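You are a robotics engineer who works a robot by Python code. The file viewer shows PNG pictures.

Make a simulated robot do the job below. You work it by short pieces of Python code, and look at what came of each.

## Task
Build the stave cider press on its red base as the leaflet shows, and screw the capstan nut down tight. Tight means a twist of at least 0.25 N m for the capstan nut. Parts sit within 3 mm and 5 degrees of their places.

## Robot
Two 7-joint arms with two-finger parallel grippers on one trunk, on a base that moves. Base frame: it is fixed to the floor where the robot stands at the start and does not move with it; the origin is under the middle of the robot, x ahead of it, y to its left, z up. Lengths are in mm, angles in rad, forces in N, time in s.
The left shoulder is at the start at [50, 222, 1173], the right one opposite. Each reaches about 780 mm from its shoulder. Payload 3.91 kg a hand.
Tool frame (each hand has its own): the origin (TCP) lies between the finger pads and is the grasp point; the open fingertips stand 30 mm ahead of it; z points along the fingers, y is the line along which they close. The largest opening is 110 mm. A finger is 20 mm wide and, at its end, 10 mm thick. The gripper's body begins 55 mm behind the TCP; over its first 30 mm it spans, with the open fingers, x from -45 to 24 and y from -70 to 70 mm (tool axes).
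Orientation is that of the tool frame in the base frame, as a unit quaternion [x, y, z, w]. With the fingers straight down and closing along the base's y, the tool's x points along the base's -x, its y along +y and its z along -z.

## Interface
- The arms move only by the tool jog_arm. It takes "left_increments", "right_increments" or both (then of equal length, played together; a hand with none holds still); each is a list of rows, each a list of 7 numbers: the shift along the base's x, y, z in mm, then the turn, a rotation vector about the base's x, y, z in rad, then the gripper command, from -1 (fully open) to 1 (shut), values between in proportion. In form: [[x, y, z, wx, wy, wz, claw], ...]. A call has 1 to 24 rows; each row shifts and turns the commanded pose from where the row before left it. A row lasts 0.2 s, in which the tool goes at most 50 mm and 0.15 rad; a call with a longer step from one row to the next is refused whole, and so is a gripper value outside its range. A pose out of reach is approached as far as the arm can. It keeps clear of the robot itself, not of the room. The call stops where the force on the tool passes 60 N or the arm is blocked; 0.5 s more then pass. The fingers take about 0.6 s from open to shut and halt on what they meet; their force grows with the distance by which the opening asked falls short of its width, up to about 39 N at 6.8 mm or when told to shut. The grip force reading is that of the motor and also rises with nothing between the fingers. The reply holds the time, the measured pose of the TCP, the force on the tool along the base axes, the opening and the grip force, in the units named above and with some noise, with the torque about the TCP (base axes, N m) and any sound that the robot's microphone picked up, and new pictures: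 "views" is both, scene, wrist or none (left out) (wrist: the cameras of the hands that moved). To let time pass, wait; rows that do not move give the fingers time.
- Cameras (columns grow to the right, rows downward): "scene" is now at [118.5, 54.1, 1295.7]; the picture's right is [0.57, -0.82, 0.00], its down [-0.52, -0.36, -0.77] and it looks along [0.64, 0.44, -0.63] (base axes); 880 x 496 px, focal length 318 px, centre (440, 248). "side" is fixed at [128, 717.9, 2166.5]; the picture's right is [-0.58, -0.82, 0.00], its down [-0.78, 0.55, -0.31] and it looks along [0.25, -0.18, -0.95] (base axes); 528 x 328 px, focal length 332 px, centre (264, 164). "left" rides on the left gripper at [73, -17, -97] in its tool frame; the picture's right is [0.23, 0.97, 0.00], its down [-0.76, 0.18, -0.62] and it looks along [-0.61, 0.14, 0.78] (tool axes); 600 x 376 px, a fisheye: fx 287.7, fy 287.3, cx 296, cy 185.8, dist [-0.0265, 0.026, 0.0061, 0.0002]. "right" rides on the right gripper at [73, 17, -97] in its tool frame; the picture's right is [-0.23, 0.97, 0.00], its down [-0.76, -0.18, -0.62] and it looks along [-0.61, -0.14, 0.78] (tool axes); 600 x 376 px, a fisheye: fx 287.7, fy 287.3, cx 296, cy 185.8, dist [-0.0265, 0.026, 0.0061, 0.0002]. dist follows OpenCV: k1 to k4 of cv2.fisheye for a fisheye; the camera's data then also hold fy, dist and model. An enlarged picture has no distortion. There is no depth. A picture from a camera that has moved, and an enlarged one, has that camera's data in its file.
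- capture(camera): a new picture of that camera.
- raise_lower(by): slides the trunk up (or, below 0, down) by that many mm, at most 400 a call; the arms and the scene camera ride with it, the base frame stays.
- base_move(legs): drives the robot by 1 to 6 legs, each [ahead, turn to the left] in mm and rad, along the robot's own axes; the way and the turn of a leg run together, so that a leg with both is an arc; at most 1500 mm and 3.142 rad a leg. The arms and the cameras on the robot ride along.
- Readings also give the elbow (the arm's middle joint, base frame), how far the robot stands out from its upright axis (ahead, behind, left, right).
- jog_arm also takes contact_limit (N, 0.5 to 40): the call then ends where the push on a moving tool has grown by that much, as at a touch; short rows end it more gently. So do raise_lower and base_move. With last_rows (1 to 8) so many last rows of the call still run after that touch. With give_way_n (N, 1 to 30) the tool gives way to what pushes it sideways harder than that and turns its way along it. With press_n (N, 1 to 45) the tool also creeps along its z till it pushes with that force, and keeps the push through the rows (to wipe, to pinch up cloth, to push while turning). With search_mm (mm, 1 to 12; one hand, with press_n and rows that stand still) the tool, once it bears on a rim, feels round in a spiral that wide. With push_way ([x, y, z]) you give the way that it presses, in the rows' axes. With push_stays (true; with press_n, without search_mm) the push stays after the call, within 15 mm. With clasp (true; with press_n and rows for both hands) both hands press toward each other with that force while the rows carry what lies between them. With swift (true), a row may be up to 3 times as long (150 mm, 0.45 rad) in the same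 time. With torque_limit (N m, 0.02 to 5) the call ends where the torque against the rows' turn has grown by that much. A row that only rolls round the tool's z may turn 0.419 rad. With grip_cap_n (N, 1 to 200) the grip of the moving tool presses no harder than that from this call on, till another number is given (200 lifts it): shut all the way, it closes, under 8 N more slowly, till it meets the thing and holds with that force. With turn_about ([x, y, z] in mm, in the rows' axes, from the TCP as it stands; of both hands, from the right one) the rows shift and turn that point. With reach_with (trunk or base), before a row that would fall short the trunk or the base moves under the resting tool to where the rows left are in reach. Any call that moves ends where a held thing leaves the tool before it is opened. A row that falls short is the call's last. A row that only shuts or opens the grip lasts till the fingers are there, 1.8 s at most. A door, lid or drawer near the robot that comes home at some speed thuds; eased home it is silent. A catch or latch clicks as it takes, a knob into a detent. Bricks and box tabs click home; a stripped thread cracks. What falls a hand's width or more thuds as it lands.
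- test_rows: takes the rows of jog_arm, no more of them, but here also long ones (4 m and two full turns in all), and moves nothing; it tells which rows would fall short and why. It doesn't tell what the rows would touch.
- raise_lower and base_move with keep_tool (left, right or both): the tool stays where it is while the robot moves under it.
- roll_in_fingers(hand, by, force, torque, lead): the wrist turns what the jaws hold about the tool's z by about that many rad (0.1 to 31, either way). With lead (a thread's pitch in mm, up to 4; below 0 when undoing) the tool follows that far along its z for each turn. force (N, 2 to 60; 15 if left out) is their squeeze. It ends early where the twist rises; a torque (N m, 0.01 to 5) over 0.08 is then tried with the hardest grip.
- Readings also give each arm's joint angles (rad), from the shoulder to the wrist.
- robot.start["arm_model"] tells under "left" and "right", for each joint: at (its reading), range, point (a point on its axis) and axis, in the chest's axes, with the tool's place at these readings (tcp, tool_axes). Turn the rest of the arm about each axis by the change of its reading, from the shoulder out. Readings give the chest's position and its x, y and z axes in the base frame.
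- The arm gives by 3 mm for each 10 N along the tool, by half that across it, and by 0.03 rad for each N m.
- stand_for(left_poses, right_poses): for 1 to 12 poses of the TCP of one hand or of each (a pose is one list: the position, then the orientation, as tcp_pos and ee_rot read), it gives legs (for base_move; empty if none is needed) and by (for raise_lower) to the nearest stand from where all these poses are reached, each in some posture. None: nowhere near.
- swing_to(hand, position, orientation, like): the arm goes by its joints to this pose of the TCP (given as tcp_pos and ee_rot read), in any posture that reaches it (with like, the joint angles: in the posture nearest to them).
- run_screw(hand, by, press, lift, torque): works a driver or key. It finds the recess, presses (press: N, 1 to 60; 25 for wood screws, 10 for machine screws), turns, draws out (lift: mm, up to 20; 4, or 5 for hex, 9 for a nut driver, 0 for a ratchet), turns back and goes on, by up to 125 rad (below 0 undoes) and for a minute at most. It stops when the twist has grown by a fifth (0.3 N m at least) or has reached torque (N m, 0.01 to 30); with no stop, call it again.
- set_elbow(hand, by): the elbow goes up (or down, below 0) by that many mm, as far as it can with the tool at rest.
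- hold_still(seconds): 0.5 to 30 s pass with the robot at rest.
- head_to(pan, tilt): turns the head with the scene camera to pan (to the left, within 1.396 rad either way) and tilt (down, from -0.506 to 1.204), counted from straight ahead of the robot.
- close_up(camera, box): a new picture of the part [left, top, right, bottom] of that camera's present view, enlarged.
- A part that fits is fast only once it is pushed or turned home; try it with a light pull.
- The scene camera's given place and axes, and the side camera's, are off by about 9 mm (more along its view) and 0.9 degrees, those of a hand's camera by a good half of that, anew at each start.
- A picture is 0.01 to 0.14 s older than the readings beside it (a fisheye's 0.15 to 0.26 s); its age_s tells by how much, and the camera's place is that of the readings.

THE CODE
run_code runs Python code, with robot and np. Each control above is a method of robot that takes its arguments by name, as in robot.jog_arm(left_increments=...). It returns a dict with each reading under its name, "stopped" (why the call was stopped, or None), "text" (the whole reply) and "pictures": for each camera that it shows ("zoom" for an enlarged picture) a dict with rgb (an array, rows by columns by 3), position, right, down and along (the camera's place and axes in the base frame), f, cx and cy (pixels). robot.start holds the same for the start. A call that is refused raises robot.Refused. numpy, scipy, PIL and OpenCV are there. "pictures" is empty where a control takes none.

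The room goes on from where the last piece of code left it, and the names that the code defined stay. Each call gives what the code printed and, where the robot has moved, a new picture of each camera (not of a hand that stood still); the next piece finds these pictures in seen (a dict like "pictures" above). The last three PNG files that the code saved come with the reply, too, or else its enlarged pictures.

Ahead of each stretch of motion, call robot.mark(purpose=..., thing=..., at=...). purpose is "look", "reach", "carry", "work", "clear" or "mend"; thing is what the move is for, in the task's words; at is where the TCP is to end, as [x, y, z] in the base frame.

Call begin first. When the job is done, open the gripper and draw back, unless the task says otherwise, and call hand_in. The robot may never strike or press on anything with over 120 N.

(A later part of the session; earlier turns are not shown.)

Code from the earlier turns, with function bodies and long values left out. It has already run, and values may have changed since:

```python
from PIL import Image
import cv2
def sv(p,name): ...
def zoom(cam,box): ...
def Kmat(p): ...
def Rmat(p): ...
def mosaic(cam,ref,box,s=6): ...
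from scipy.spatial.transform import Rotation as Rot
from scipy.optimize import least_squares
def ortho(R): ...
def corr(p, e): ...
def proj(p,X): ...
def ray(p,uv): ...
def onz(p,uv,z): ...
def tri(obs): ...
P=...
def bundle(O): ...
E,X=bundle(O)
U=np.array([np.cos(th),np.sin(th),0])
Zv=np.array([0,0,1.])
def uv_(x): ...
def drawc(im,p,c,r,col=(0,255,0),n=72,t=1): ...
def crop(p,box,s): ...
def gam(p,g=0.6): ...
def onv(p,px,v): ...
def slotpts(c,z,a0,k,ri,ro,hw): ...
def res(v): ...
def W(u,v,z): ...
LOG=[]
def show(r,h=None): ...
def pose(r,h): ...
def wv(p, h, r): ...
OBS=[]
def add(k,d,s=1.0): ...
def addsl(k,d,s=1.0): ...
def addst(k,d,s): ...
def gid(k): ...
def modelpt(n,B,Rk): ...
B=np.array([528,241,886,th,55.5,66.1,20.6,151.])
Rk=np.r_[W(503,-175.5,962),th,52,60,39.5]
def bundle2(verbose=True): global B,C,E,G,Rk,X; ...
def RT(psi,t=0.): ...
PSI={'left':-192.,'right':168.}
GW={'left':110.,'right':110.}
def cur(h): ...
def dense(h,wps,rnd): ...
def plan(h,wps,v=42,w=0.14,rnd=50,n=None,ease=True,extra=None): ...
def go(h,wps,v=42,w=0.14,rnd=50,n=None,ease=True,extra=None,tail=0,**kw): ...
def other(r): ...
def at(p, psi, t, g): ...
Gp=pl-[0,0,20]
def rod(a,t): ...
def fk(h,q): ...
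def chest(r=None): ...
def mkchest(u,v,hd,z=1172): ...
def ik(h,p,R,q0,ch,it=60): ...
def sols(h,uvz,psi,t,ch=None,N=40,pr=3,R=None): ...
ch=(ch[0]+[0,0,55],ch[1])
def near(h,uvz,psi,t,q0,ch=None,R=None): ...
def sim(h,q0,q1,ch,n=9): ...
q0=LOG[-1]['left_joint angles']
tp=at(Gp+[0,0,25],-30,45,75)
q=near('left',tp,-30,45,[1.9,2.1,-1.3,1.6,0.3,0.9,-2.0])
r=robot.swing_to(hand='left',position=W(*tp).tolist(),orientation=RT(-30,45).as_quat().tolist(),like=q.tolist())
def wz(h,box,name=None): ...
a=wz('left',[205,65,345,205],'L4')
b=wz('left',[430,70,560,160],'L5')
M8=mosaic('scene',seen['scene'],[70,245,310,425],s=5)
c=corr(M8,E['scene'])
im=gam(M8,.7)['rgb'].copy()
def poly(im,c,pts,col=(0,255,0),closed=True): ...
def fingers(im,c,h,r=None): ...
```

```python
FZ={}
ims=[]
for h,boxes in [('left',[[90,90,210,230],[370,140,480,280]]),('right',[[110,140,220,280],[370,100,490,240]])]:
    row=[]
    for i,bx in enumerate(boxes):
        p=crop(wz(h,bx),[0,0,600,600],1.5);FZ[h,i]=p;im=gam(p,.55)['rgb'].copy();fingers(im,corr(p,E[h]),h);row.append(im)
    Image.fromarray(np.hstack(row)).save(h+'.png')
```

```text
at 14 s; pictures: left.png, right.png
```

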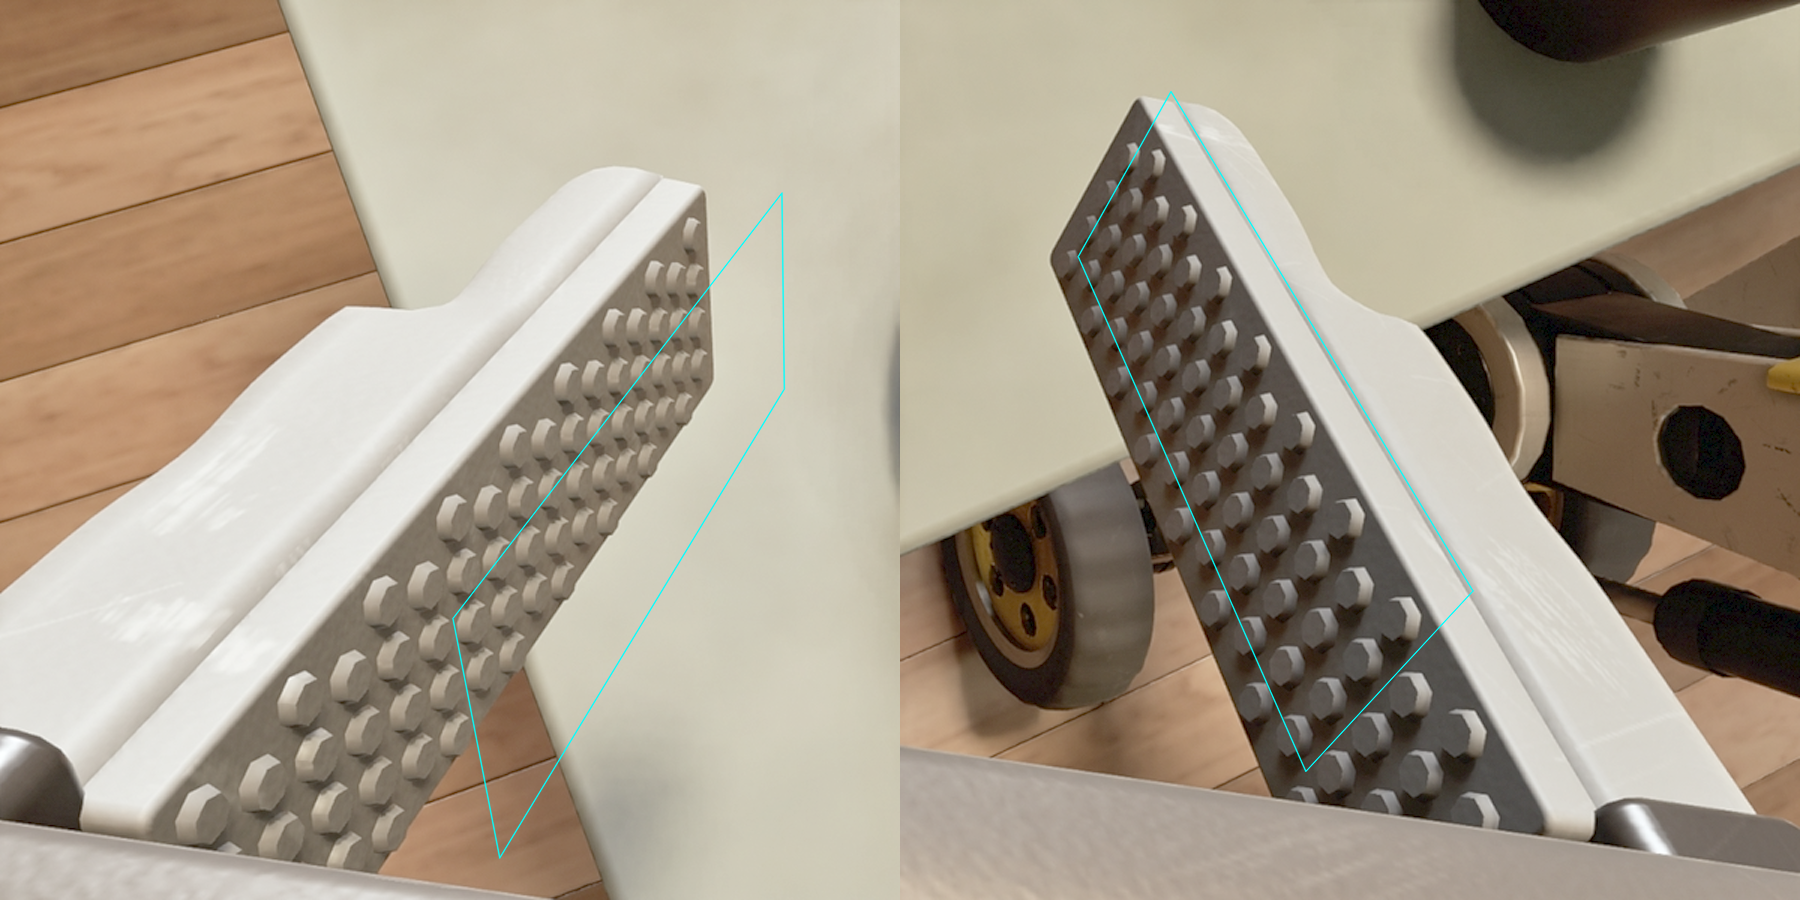

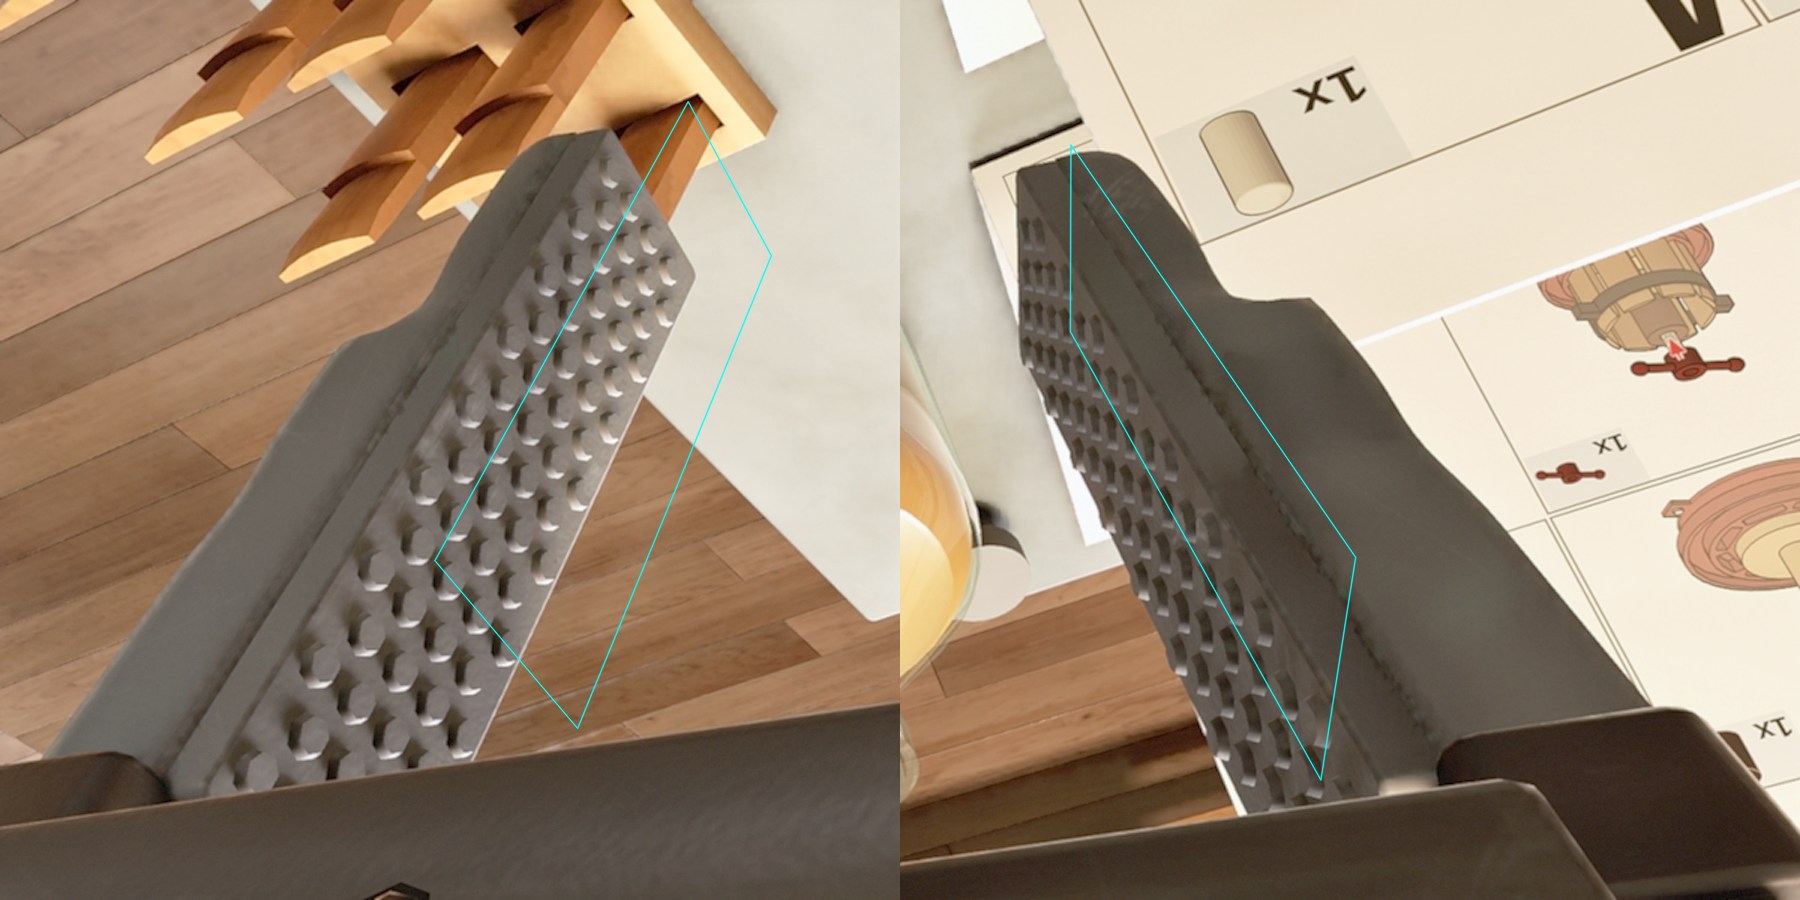

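```python
FP={('left',0):[(706,185),(715,382)],('left',1):[(240,94),(149,260)],('right',0):[(610,127),(697,274)],('right',1):[(117,168),(120,356)]}
def fres(E):
    out=[]
    for (h,i),px in FP.items():
        p=FZ[h,i];pts=p['tcp']+np.array([[10,55.7*(2*i-1),30],[-10,55.7*(2*i-1),30]])@p['R'].T
        out.append(((proj(corr(p,E[h]),pts)-px)/4).ravel())
    return np.concatenate(out)
r8=LOG[-1]
def fres2(E):
    t,R=pose(r8,'left');return ((proj(corr(M8,E['scene']),t+R.apply([[10,-55.7,30],[-10,-55.7,30]]))-[(501,181),(478,226)])/3).ravel()
EXTRA=[fres,fres2]
add('L4',{'plate':(341.5,226.5)},1.5);add('L5',{'spacer':(248,331),'white':(495,243)},1.5)
add('M8',{'plate':(666,324),'spacer':(994,667),'nut':(985,109),'ball':(891,95)},1.5)
bundle2();print(fres(E)*4,fres2(E)*3)
```

```text
rms 0.6012176351673664 max 4.3730595083577555
base [584.49  46.97 885.84] 0.6200034582166754 [ 55.47  66.22  20.55 151.87] sd [0.64 0.58 0.66]
rack [ 509.86 -168.74  962.79] 0.6094103821540059 [51.93 59.95 39.08] sd [0.83 0.76 0.73]
side [ 0.33  1.22 -4.47] [-0.18  0.29  0.13] sd [1.95 2.01 1.28] [0.08 0.08 0.06]
scene [-3.72 -2.83 11.96] [-0.25  0.34  0.38] sd [0.73 0.69 0.62] [0.07 0.06 0.06]
left [ 2.33 -0.93  7.95] [ 0.11  0.01 -0.15] sd [0.3  0.33 0.4 ] [0.09 0.08 0.08]
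right [ 7.04 -3.92 -2.89] [ 0.4  -0.37  0.38] sd [0.39 0.38 0.46] [0.12 0.11 0.08]
ball [669.86 871.23 859.99]
leafA [ 666.68  228.65 1104.38]
leafP [ 893.45  223.13 1104.93]
nut [673.41 814.99 868.51]
plate [519.06 790.32 903.53]
rackBL [ 678.93 -135.3   859.64]
rackFL [ 483.58 -137.    859.37]
rackFR [ 485.05 -260.19  859.89]
spacer [469.1  589.   897.11]
white [467.88 448.71 885.64]
left [-0.06 -0.11 -0.02] [-0.5   0.37  0.04]
left [ 0.05  0.05 -0.1 ] [ 0.27 -0.13 -1.24]
left [0.11 0.05 0.26] [ 0.36 -0.27  0.62]
right [ 0.09 -0.01 -0.15] [-0.05 -0.71  0.32]
right [-0.22  0.18  0.21] [ 0.68  0.77 -0.25]
scene [-0.05  0.08  0.08] [-0.23  0.46  0.22]
scene [-0.02 -0.08 -0.12] [0.21 0.53 0.06]
scene [-0.08  0.01 -0.05] [ 0.14  0.25 -0.11]
[-0.5  -0.83 -0.49  3.94  0.93 -2.45 -0.42 -0.25 -0.68 -2.16  2.33  4.92  0.21 -1.72  0.57 -2.29] [ 3.35 -0.72 -0.36  0.15]
at 14 s; pictures: none, as the robot has not moved
```

```python
pl=uv_(X['plate']);Gp=pl-[0,0,17];tp=at(Gp,-30,45,17)
def stave(i,j):  # top of the stave, middle of its 9 mm thickness
    return uv_((modelpt(('st',i,j,0),B,Rk)+modelpt(('st',i,j,1),B,Rk))/2)-[4.5,0,0]
s=stave(3,0)
rr,Qr=plan('right',[[600,-60,1170,120,0,70],[s[0],s[1],1040,90.6,0,34]],rnd=100)
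rl,Ql=plan('left',[[*at(Gp,-30,45,45),-30,45,66],[*tp,-30,45,58]],n=7)
rl+=[[0,0,0,0,0,0,rl[-1][6]]]+[[0,0,0,0,0,0,0.2]]+[[0,0,0,0,0,0,0.45]]
rl+=[[0,0,0,0,0,0,1]]*(len(rr)-len(rl))
print(len(rl),len(rr));t=robot.test_rows(left_increments=rl,right_increments=rr)['text'];print(t)
if 'short' not in t:
    robot.mark(purpose='reach',thing='pressing plate',at=W(*tp).tolist())
    r=robot.jog_arm(left_increments=rl,right_increments=rr);PSI['right']=90;GW.update(left=0,right=34);show(r);other(r);print(tp,s)
```

```text
12 12
every row is in reach
t 17.2 stopped None robot [111.7, 281.3, 0.151] chest [114.4, 283.4, 1225.3]
left uvz [508.63 796.21 900.3 ] x [0.61, -0.354, 0.708] z [0.611, -0.359, -0.706] F [ 0.14 -0.48  0.3 ] T [ 0.05 -0.04  0.02] w 35.1 g 38.7
   q [1.604, 2.131, -2.274, 1.353, -0.377, 0.84, -1.841] elbow [ 218.15  714.49 1209.5 ]
right uvz [ 662.14 -167.23 1039.2 ] x [-0.008, 1.0, -0.002] z [-0.003, -0.002, -1.0] F [ 0.83  0.22 -0.3 ] T [-0.02  0.05 -0.01] w 33.0 g 0.0
   q [1.744, 0.777, -1.841, 1.346, -1.419, 1.457, -1.248] elbow [ 384.22 -242.22 1261.6 ]
  >> left joints allow a turn about the tool's z of: [1.396, -5.585]
  >> right joints allow a turn about the tool's z of: [4.189, -1.745]
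[508.65 796.33 898.55] [ 661.15 -167.08  962.79]
at 17 s; pictures: scene, right, left, side
```

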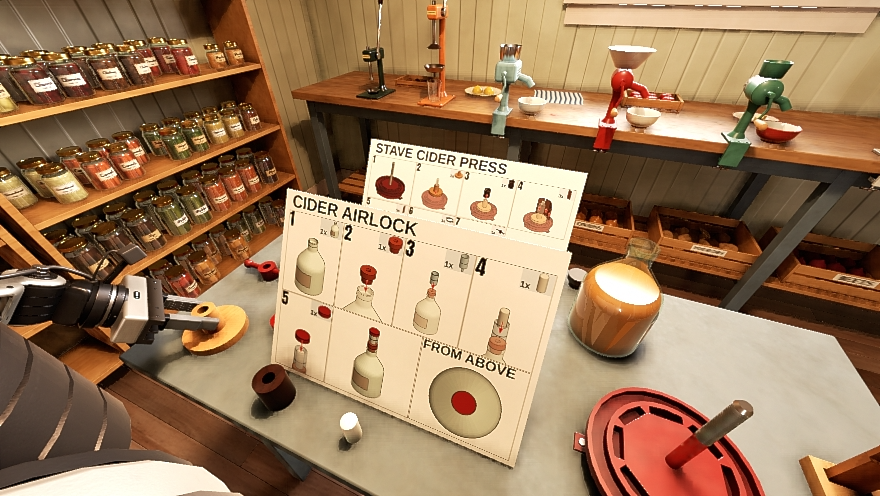

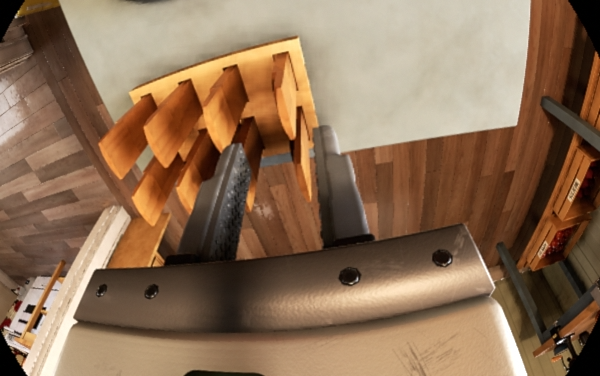

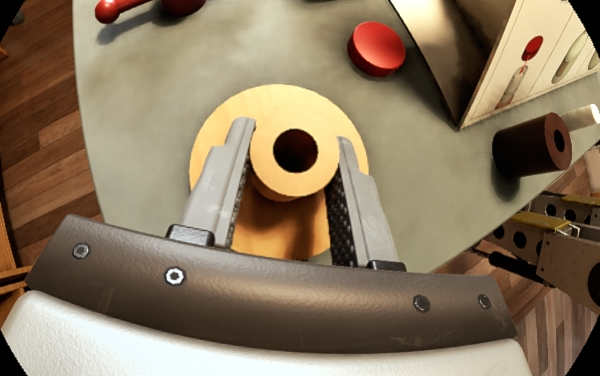

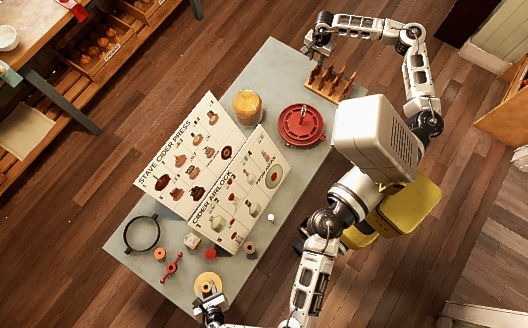

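```python
from scipy.ndimage import map_coordinates, gaussian_filter
def edgefit(views,x0,prior=None,rng=(10,5,3),draw=None):
    # views: list of (camera, curves(x)->list of (N,3) polylines); snaps sample points to the strongest edge along the normal
    x=np.array(x0,float);ims=[gaussian_filter((c['rgb']/255.)**.6,(.8,.8,0)) for c,_ in views]
    for R_ in rng:
        T=[]
        for (c,f),im in zip(views,ims):
            tt=[]
            for cv in f(x):
                p=proj(c,cv);d=np.gradient(p,axis=0);n=np.c_[-d[:,1],d[:,0]]/np.linalg.norm(d,axis=1)[:,None];o=np.arange(-R_-1,R_+1.01,.25)
                q=p[:,None]+o[None,:,None]*n[:,None];val=np.stack([map_coordinates(im[...,k],[q[...,1]-.5,q[...,0]-.5],order=1,mode='nearest') for k in range(3)],-1)
                g=np.linalg.norm(val[:,8:]-val[:,:-8],axis=-1);j=(g*(1-.3*(o[4:-4]/R_)**2)).argmax(1);H_,W_=im.shape[:2]
                w=np.clip(g.max(1)/.08,0,1)*(g.max(1)>.025)*((p>4).all(1)&(p[:,0]<W_-4)&(p[:,1]<H_-4))
                tt.append((p+o[4:-4][j][:,None]*n,n,w))
            T.append(tt)
        def res(x):
            r=[((proj(c,cv)-q)*n).sum(1)*w for (c,f),tt in zip(views,T) for cv,(q,n,w) in zip(f(x),tt)]
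            return np.concatenate(r+([(x-x0)/prior] if prior is not None else []))
        s=least_squares(res,x,loss='cauchy',f_scale=max(.7,R_/5),x_scale='jac');x=s.x
    if draw:
        out=[]
        for c,f in views:
            im=gam(c,.7)['rgb'].copy()
            for cv in f(x): poly(im,c,cv,closed=False)
            out.append(im)
        H_=max(i.shape[0] for i in out);Image.fromarray(np.hstack([np.pad(i,((0,H_-i.shape[0]),(0,0),(0,0))) for i in out])).save(draw)
    print('   edge fit median res %.2f px, inliers %.2f'%(np.median(np.abs(s.fun)),np.mean(np.abs(s.fun)<1.5)));return x
def circ(c,r,ax=Zv,a0=0,a1=360,n=60):
    ax=ax/np.linalg.norm(ax);e1=U-ax*(U@ax);e1/=np.linalg.norm(e1);e2=np.cross(ax,e1);a=np.radians(np.linspace(a0,a1,n));return c+r*(np.outer(np.cos(a),e1)+np.outer(np.sin(a),e2))
def plate_c(x):
    c=W(*x[:3]);ax=W(x[3],x[4],1);return [circ(c,9,ax),circ(c-50*ax,51.8,ax,PSI['left']-75,PSI['left']+75)]
a=corr(wz('left',[185,75,375,255]),E['left']);x=edgefit([(a,plate_c)],np.r_[pl,0,0],prior=np.array([3,3,.1,.01,.01]),draw='a.png');print(x[:3],x[3:]*1000)
hold=a['R'].T@(W(*x[:3])-a['tcp']);holdax=a['R'].T@W(x[3],x[4],1);print(hold,holdax)
R9=wz('right',[95,25,325,230],'R9');sv(crop(R9,[0,0,600,600],2),'b.png')
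sp=uv_(modelpt('spin',B,Rk));tp=sp+[0,0,66+16]-uv_(RT(-55,45).apply(hold));print(tp)
wps=[[505,795,1030,-32,45,0],[595,700,1205,-45,45,0],[615,260,1205,-55,45,0],[tp[0],tp[1],1175,-55,45,0],[*tp,-55,45,0]]
rows,Q=plan('left',wps,v=46,rnd=[60,80,80,50]);t=robot.test_rows(left_increments=rows[:24])['text'];print(len(rows),t)
if 'short' not in t:
    robot.mark(purpose='carry',thing='pressing plate',at=W(*tp).tolist());go('left',wps,v=46,rnd=[60,80,80,50])
```

```text
edge fit median res 0.26 px, inliers 0.98
[519.17 790.32 904.71] [-10.05   9.22]
[11.64 -0.2   5.44] [ 0.7  -0.   -0.71]
[ 577.4    56.75 1115.32]
24 every row is in reach
24 rows
t 23.1 stopped None robot [111.7, 281.3, 0.151] chest [114.5, 283.0, 1229.9]
left uvz [ 577.59   55.01 1116.  ] x [0.409, -0.575, 0.708] z [0.407, -0.579, -0.706] F [ 0.37 -0.14 -1.4 ] T [0.02 0.02 0.01] w 35.1 g 38.9
   q [1.297, 0.237, -1.255, 2.073, -2.351, 1.464, 0.949] elbow [ 589.22  422.41 1154.1 ]
  >> left joints allow a turn about the tool's z of: [5.236, -2.618]
at 23 s; pictures: scene, left, side, a.png, b.png
```

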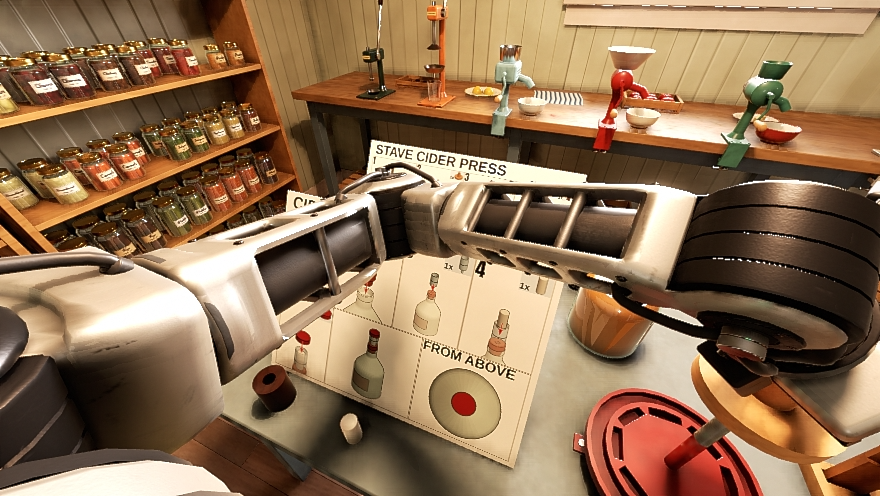

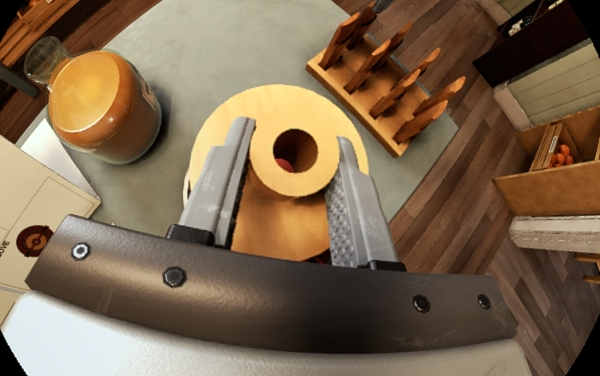

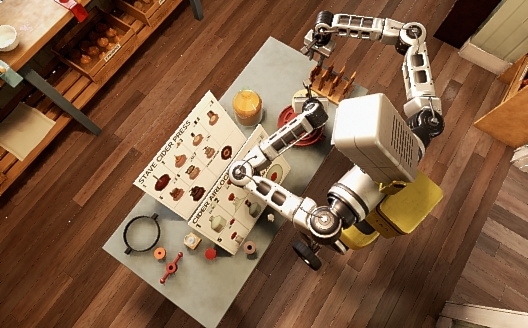

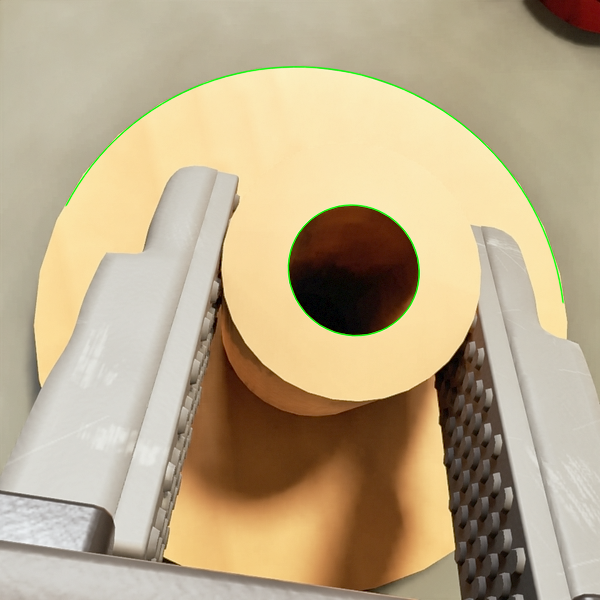

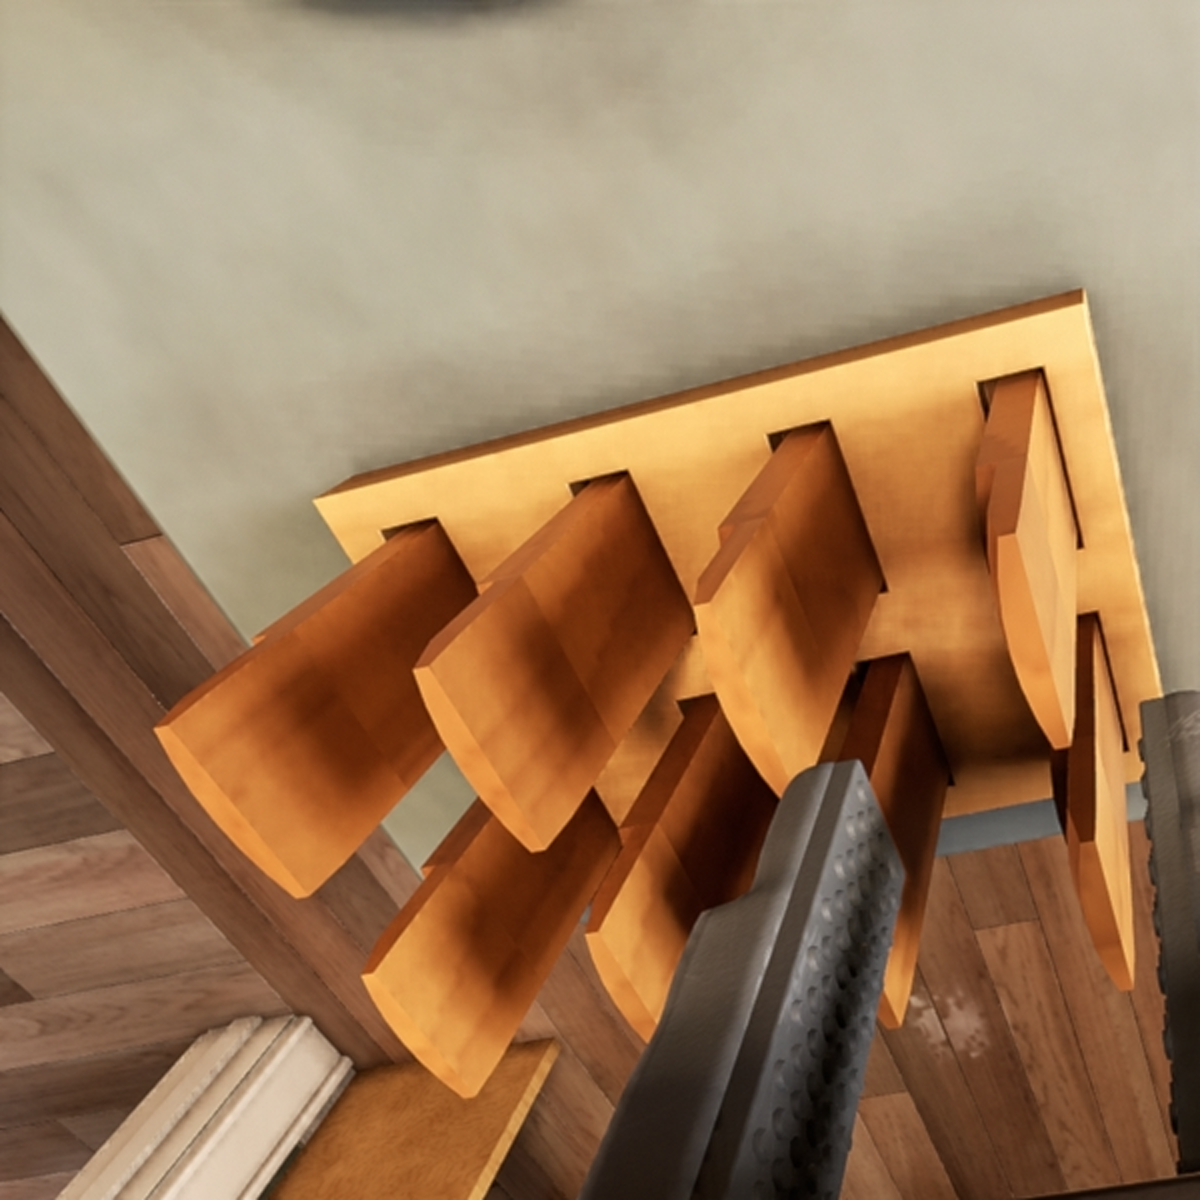

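```python
P['R9']=(crop(R9,[0,0,600,600],2),'right')
addst('R9',{(0,0):[(170,724),(309,896)],(1,0):[(429,665),(545,850)],(2,0):[(710,601),None],(3,0):[(1015,533),(1070,747)],(1,1):[(374,973),(477,1096)],(2,1):[(598,931),None],(3,1):[(1094,841),(1134,989)]},3)
OBS[:]=[o for o in OBS if not(o[0]=='R9' and o[1][0]=='st' and o[1][2]==1)]
addst('R9',{(0,1):[(374,973),(477,1096)],(1,1):[(598,931),None],(3,1):[(1094,841),(1134,989)]},3)
add('R9',{'rackFL':(313,500),'rackBL':(1085,303)},3)
bundle2(False)
a=corr(wz('left',[185,75,375,255]),E['left']);x0=uv_(a['tcp']+a['R']@hold);x=edgefit([(a,plate_c)],np.r_[x0,0,0],prior=np.array([3,3,.1,.05,.05]));print(x0,x[:3],x[3:]*1000,'spindle',uv_(modelpt('spin',B,Rk)))
b=corr(wz('left',[300,0,475,165],'L10'),E['left']);b=crop(b,[0,0,600,600],2);im=b['rgb'].copy()
for i in range(4):
    for j in range(2): poly(im,b,[modelpt(('st',i,j,m),B,Rk) for m in (0,1)])
poly(im,b,[X['rackBL'],X['rackFL'],X['rackFR']],closed=False);Image.fromarray(im).save('a.png')
c=corr(zoom('scene',[640,335,880,480]),E['scene']);im=c['rgb'].copy()
for dz in (50,66): poly(im,c,circ(W(*x[:3])-dz*W(x[3],x[4],1),51.8))
poly(im,c,circ(B[:3],8));Image.fromarray(im).save('b.png')
```

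```text
rms 0.5967599414704569 max 4.444368097569168
base [583.94  46.38 885.42] 0.5550218950595877 [ 55.52  66.28  20.57 152.01] sd [0.39 0.39 0.55]
rack [ 509.04 -169.41  962.42] 0.5484137987115634 [51.93 60.01 39.11] sd [0.47 0.5  0.59]
side [ 0.47  1.17 -4.96] [-0.18  0.28  0.07] sd [1.94 1.99 1.11] [0.08 0.08 0.05]
scene [-3.75 -2.39 11.44] [-0.26  0.3   0.33] sd [0.63 0.66 0.51] [0.07 0.05 0.06]
left [ 2.43 -0.83  7.94] [ 0.06  0.06 -0.2 ] sd [0.28 0.32 0.38] [0.09 0.07 0.07]
right [ 7.43 -3.77 -3.1 ] [ 0.34 -0.23  0.4 ] sd [0.35 0.35 0.45] [0.1  0.09 0.08]
   edge fit median res 0.25 px, inliers 0.98
[ 584.73   45.28 1120.39] [ 584.72   45.3  1120.4 ] [-3.96 11.28] spindle [ 583.94   46.38 1037.43]
at 23 s; pictures: a.png, b.png
```

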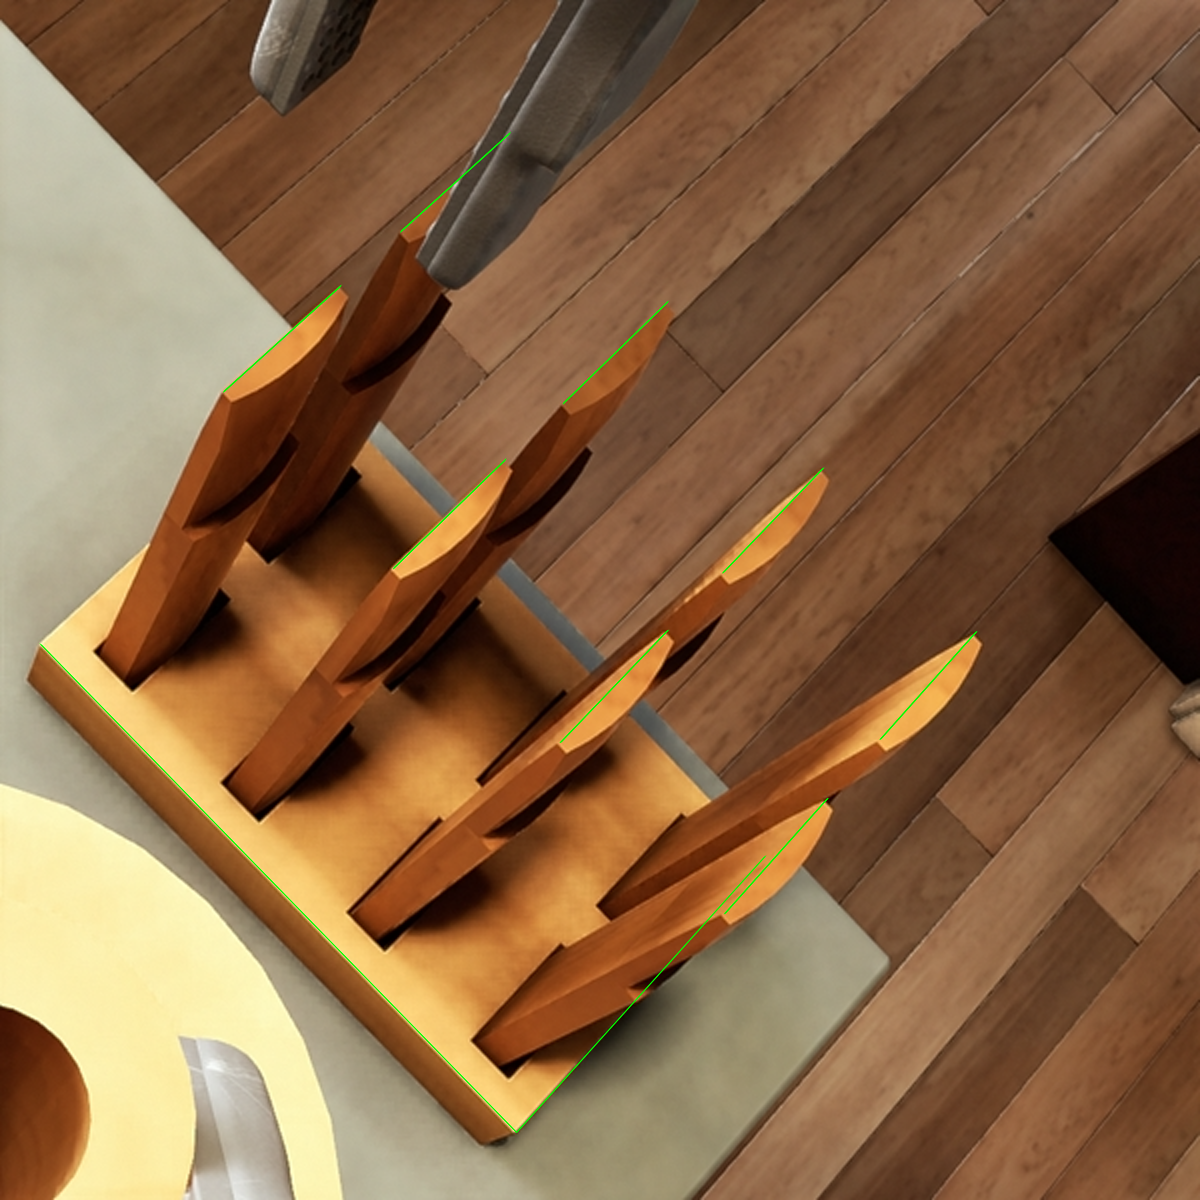

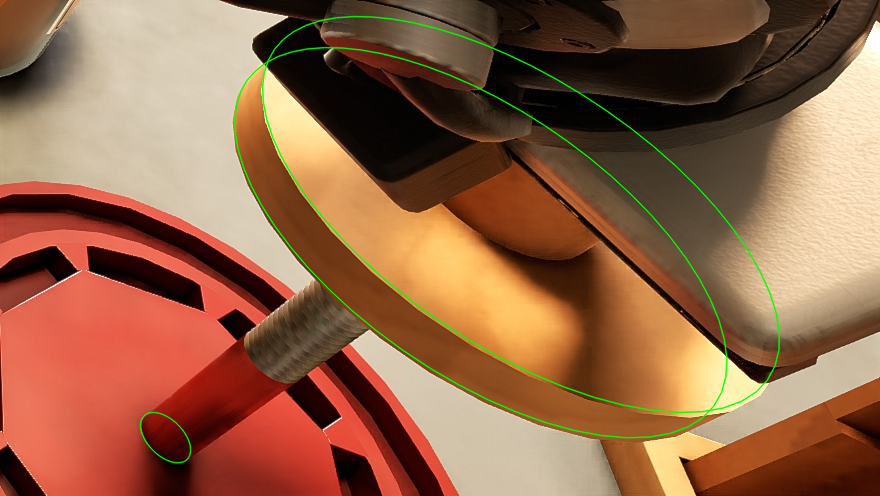

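```python
def rel(h,steps,**kw):
    # steps: [du,dv,dz,(dpsi deg),(width)]
    rows=[]
    for s in steps:
        s=list(s)+[0,None][len(s)-3:]
        if s[4] is not None: GW[h]=s[4]
        rows.append([*map(float,W(*s[:3])),0,0,float(np.radians(s[3])),float(np.clip(1-GW[h]/55,-1,1))]);PSI[h]+=s[3]
    r=robot.jog_arm(**{h+'_increments':rows},**kw);show(r,h);other(r);return r
robot.mark(purpose='carry',thing='pressing plate',at=W(576.8,56.2,947).tolist())
r=rel('left',[[-0.8,1.3,-6],[0,0,-24],[0,0,-30],[0,0,-25]],contact_limit=6)
a=corr(wz('left',[245,105,345,200]),E['left']);im=gam(a,.6)['rgb'].copy();poly(im,a,circ(modelpt('spin',B,Rk),5.5));Image.fromarray(im).save('a.png')
```

```text
t 26.8 stopped None robot [111.7, 281.3, 0.151] chest [114.7, 282.9, 1227.7]
left uvz [ 575.82   55.14 1030.  ] x [0.408, -0.578, 0.707] z [0.411, -0.575, -0.707] F [ 2.06 -1.63 -1.7 ] T [-0.1  -0.15  0.04] w 35.1 g 38.6
   q [1.148, 0.284, -1.415, 2.059, -2.566, 1.323, 0.977] elbow [ 576.43  436.72 1110.9 ]
  >> left joints allow a turn about the tool's z of: [5.585, -2.618]
at 27 s; pictures: scene, left, side, a.png
```

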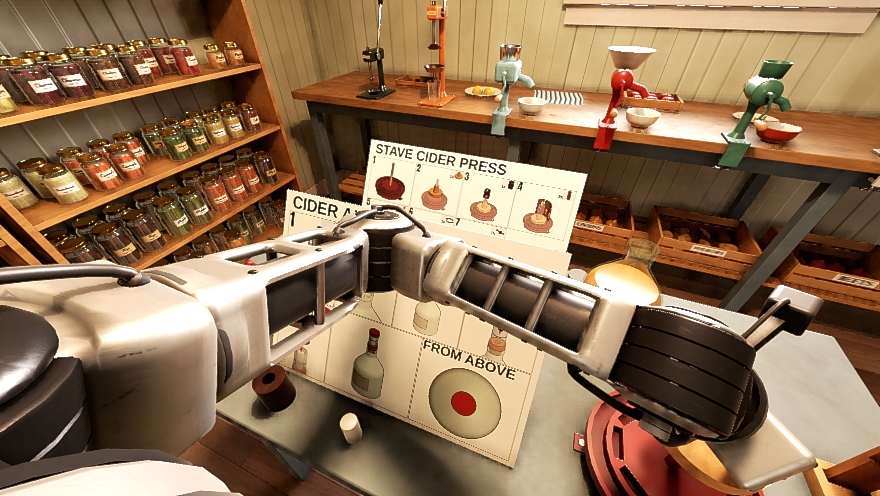

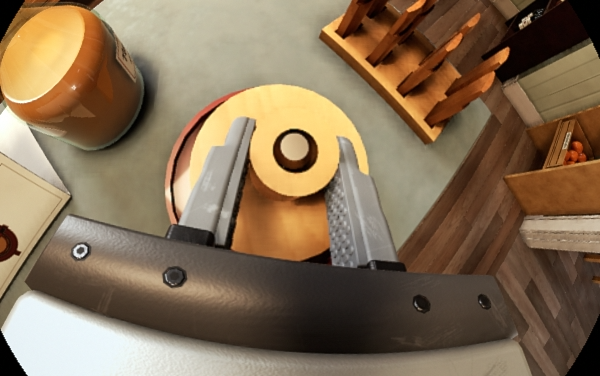

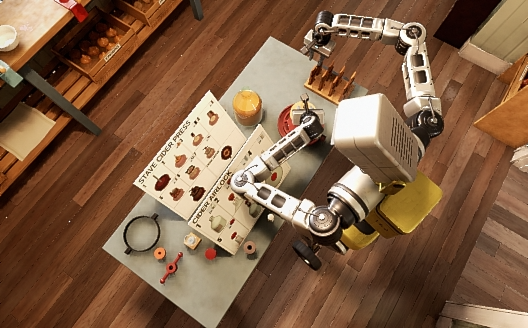

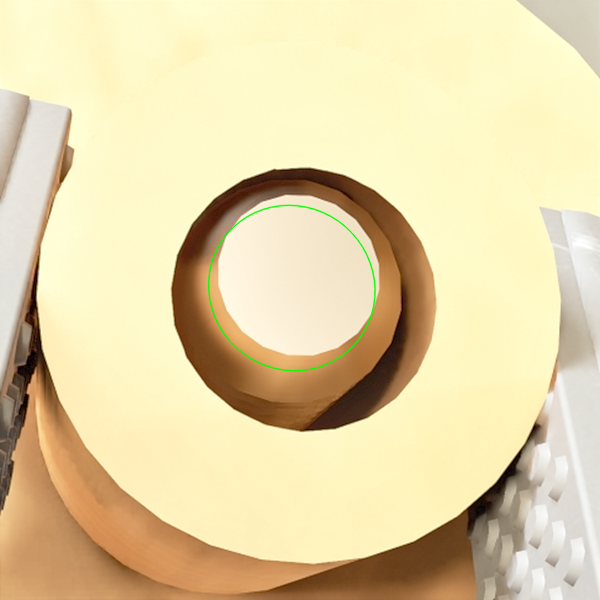

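```python
P['L11']=(wz('left',[245,105,345,200]),'left');add('L11',{'spin':(299,275)},4)
r=rel('left',[[0.6,-0.4,-25],[0,0,-30],[0,0,-23],[0,0,-3],[0,0,-2],[0,0,-2],[0,0,-1.5]],contact_limit=6)
```

```text
t 31.6 stopped stopped in row 7 (left hand): the force on the tool changed by as much as was asked; the commanded pose now lies on the row's line, as far along as the tool got robot [111.7, 281.3, 0.151] chest [114.4, 282.8, 1227.2]
left uvz [577.39  57.33 945.9 ] x [0.407, -0.576, 0.709] z [0.407, -0.58, -0.705] F [-0.84  0.32  0.2 ] T [-0.03  0.03  0.  ] w 35.1 g 38.3
   q [1.0, 0.312, -1.534, 1.951, -2.763, 1.145, 0.99] elbow [ 553.95  451.66 1071.  ]
  >> left joints allow a turn about the tool's z of: [5.411, -2.269]
  >> stopped in row 7 (left hand): the force on the tool changed by as much as was asked; the commanded pose now lies on the row's line, as far along as the tool got
at 32 s; pictures: scene, left, side, 108_zoom.png
```

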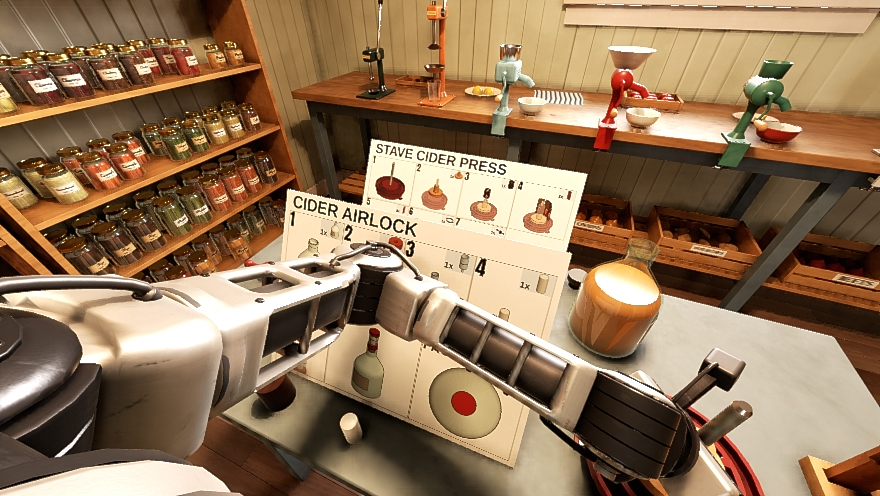

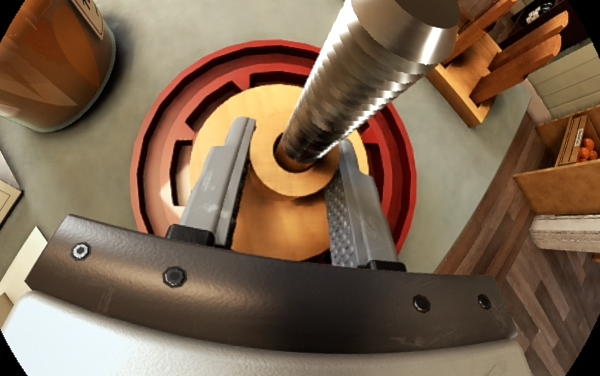

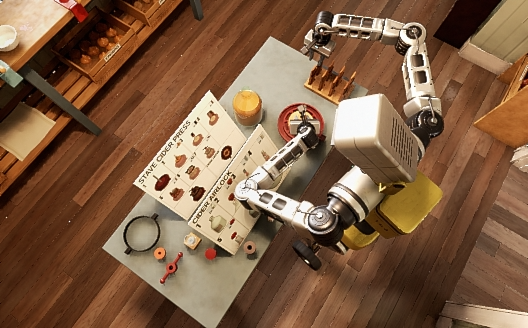

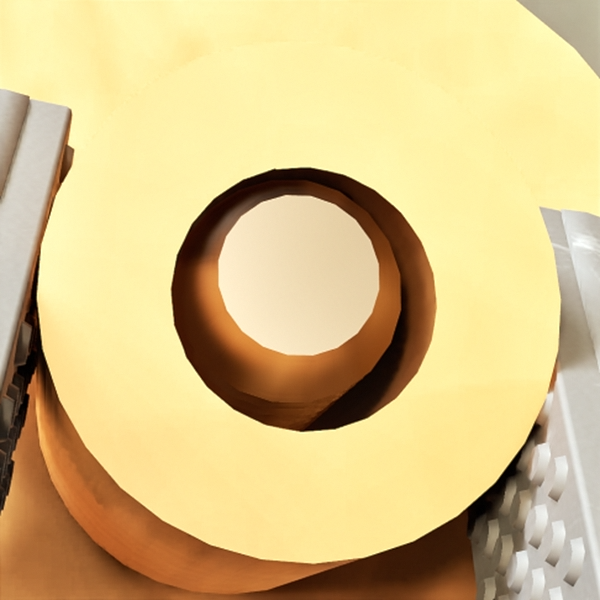

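```python
def tgo(h,wps,mark=None,**kw):
    rows,Q=plan(h,wps,**{k:v for k,v in kw.items() if k in('v','w','rnd','n','ease','extra')})
    tr=rows
    if len(rows)>24:
        tr=[]
        for i in range(0,len(rows),2):
            g=rows[i:i+2];R=Rot.identity()
            for x in g: R=Rot.from_rotvec(x[3:6])*R
            tr.append([*np.sum([x[:3] for x in g],0).tolist(),*R.as_rotvec().tolist(),g[-1][6]])
    t=robot.test_rows(**{h+'_increments':tr})['text'];print(len(rows),t)
    if 'short' in t or mark is None: return None
    robot.mark(purpose=mark[0],thing=mark[1],at=W(*wps[-1][:3]).tolist());return go(h,wps,**kw)
c0=cur('left');back=at(c0[:3],-55,45,55)
robot.mark(purpose='clear',thing='pressing plate',at=W(*back).tolist())
d=back-c0[:3]
r=rel('left',[[0,0,0,0,58],[0,0,0],[*(d*.3)],[*(d*.7),0,70]])
sc_=uv_(X['spacer']);Gs=sc_-[0,0,18]
wps=[[590,200,1150,-55,45,70],[590,480,1150,-52,45,70],[*at(Gs+[0,0,30],-50,45,90),-50,45,70],[*at(Gs,-50,45,62),-50,45,68]]
tgo('left',wps,('reach','dark spacer'),v=46,rnd=[80,100,40])
```

```text
t 33.2 stopped None robot [111.7, 281.3, 0.151] chest [114.6, 282.8, 1227.2]
left uvz [553.2   90.53 983.5 ] x [0.411, -0.581, 0.703] z [0.405, -0.574, -0.711] F [ 0.2  -0.61  0.3 ] T [-0.   -0.01 -0.02] w 70.0 g 0.0
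   q [1.028, 0.394, -1.497, 2.166, -2.717, 1.285, 1.016] elbow [ 561.78  472.54 1083.2 ]
  >> left joints allow a turn about the tool's z of: [5.411, -2.443]
19 every row is in reach
19 rows
t 37.6 stopped None robot [111.7, 281.3, 0.151] chest [114.3, 282.8, 1227.6]
left uvz [443.15 619.87 924.  ] x [0.456, -0.542, 0.706] z [0.456, -0.539, -0.708] F [-0.08 -0.5  -0.2 ] T [ 0.    0.01 -0.05] w 67.1 g 0.0
   q [1.361, 2.377, -2.196, 2.039, -0.634, 0.672, -1.871] elbow [ 153.75  688.87 1258.7 ]
  >> left joints allow a turn about the tool's z of: [1.396, -6.283]
at 38 s; pictures: scene, left, side
```

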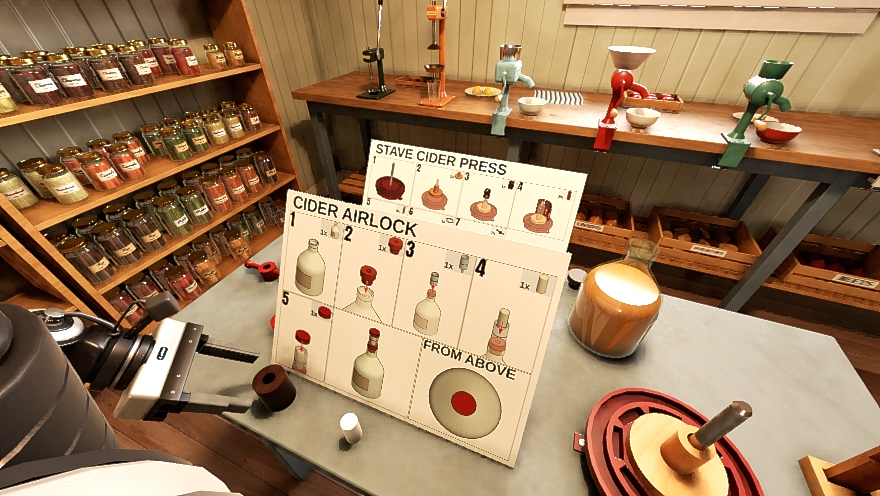

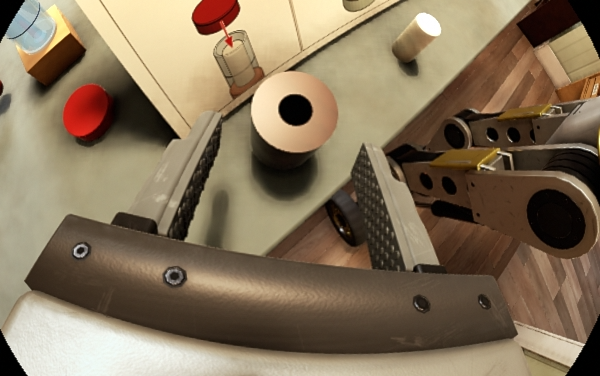

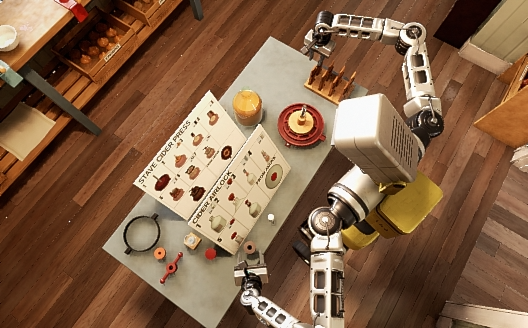

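```python
def sp_c(x):
    c=W(*x[:3]);return [circ(c,x[3]),circ(c,x[4])]
a=corr(wz('left',[235,60,350,180]),E['left']);xs=edgefit([(a,sp_c)],np.r_[sc_,8.8,23],prior=np.array([3,3,.1,1,1]),rng=(20,8,3),draw='a.png');print(sc_,xs)
if np.linalg.norm(xs[:3]-sc_)<3:
    Gs=xs[:3]-[0,0,18];tp=at(Gs,-50,45,15)
    robot.mark(purpose='reach',thing='dark spacer',at=W(*tp).tolist());d=tp-cur('left')[:3]
    r=rel('left',[[*(d*.45),0,66],[*(d*.4),0,62],[*(d*.15)],[0,0,0],[0,0,0,0,48],[0,0,0,0,0]])
    a=corr(wz('left',[225,85,370,225]),E['left']);x=edgefit([(a,sp_c)],xs,prior=np.array([3,3,3,.01,.01]),rng=(20,8,3),draw='b.png');print(x)
    hold=a['R'].T@(W(*x[:3])-a['tcp']);print(hold)
```

```text
edge fit median res 0.24 px, inliers 0.99
[469.04 588.91 896.85] [470.05 587.85 896.85   9.1   23.1 ]
t 39.8 stopped None robot [111.7, 281.3, 0.151] chest [114.4, 282.9, 1227.6]
left uvz [462.85 597.21 890.2 ] x [0.453, -0.539, 0.71] z [0.458, -0.543, -0.704] F [-0.89 -0.09 -0.3 ] T [ 0.01 -0.04  0.01] w 44.8 g 39.1
   q [1.45, 2.258, -2.337, 2.023, -0.646, 0.531, -1.864] elbow [ 177.37  702.87 1233.3 ]
  >> left_mean force: [0.31, 0.12, 0.55]
  >> right_mean force: [0.1, -0.21, -0.16]
  >> left joints allow a turn about the tool's z of: [1.396, -6.283]
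   edge fit median res 0.24 px, inliers 1.00
[470.31 588.37 896.72   9.11  23.1 ]
[12.78 -0.01  3.61]
at 40 s; pictures: scene, left, side, a.png, b.png
```

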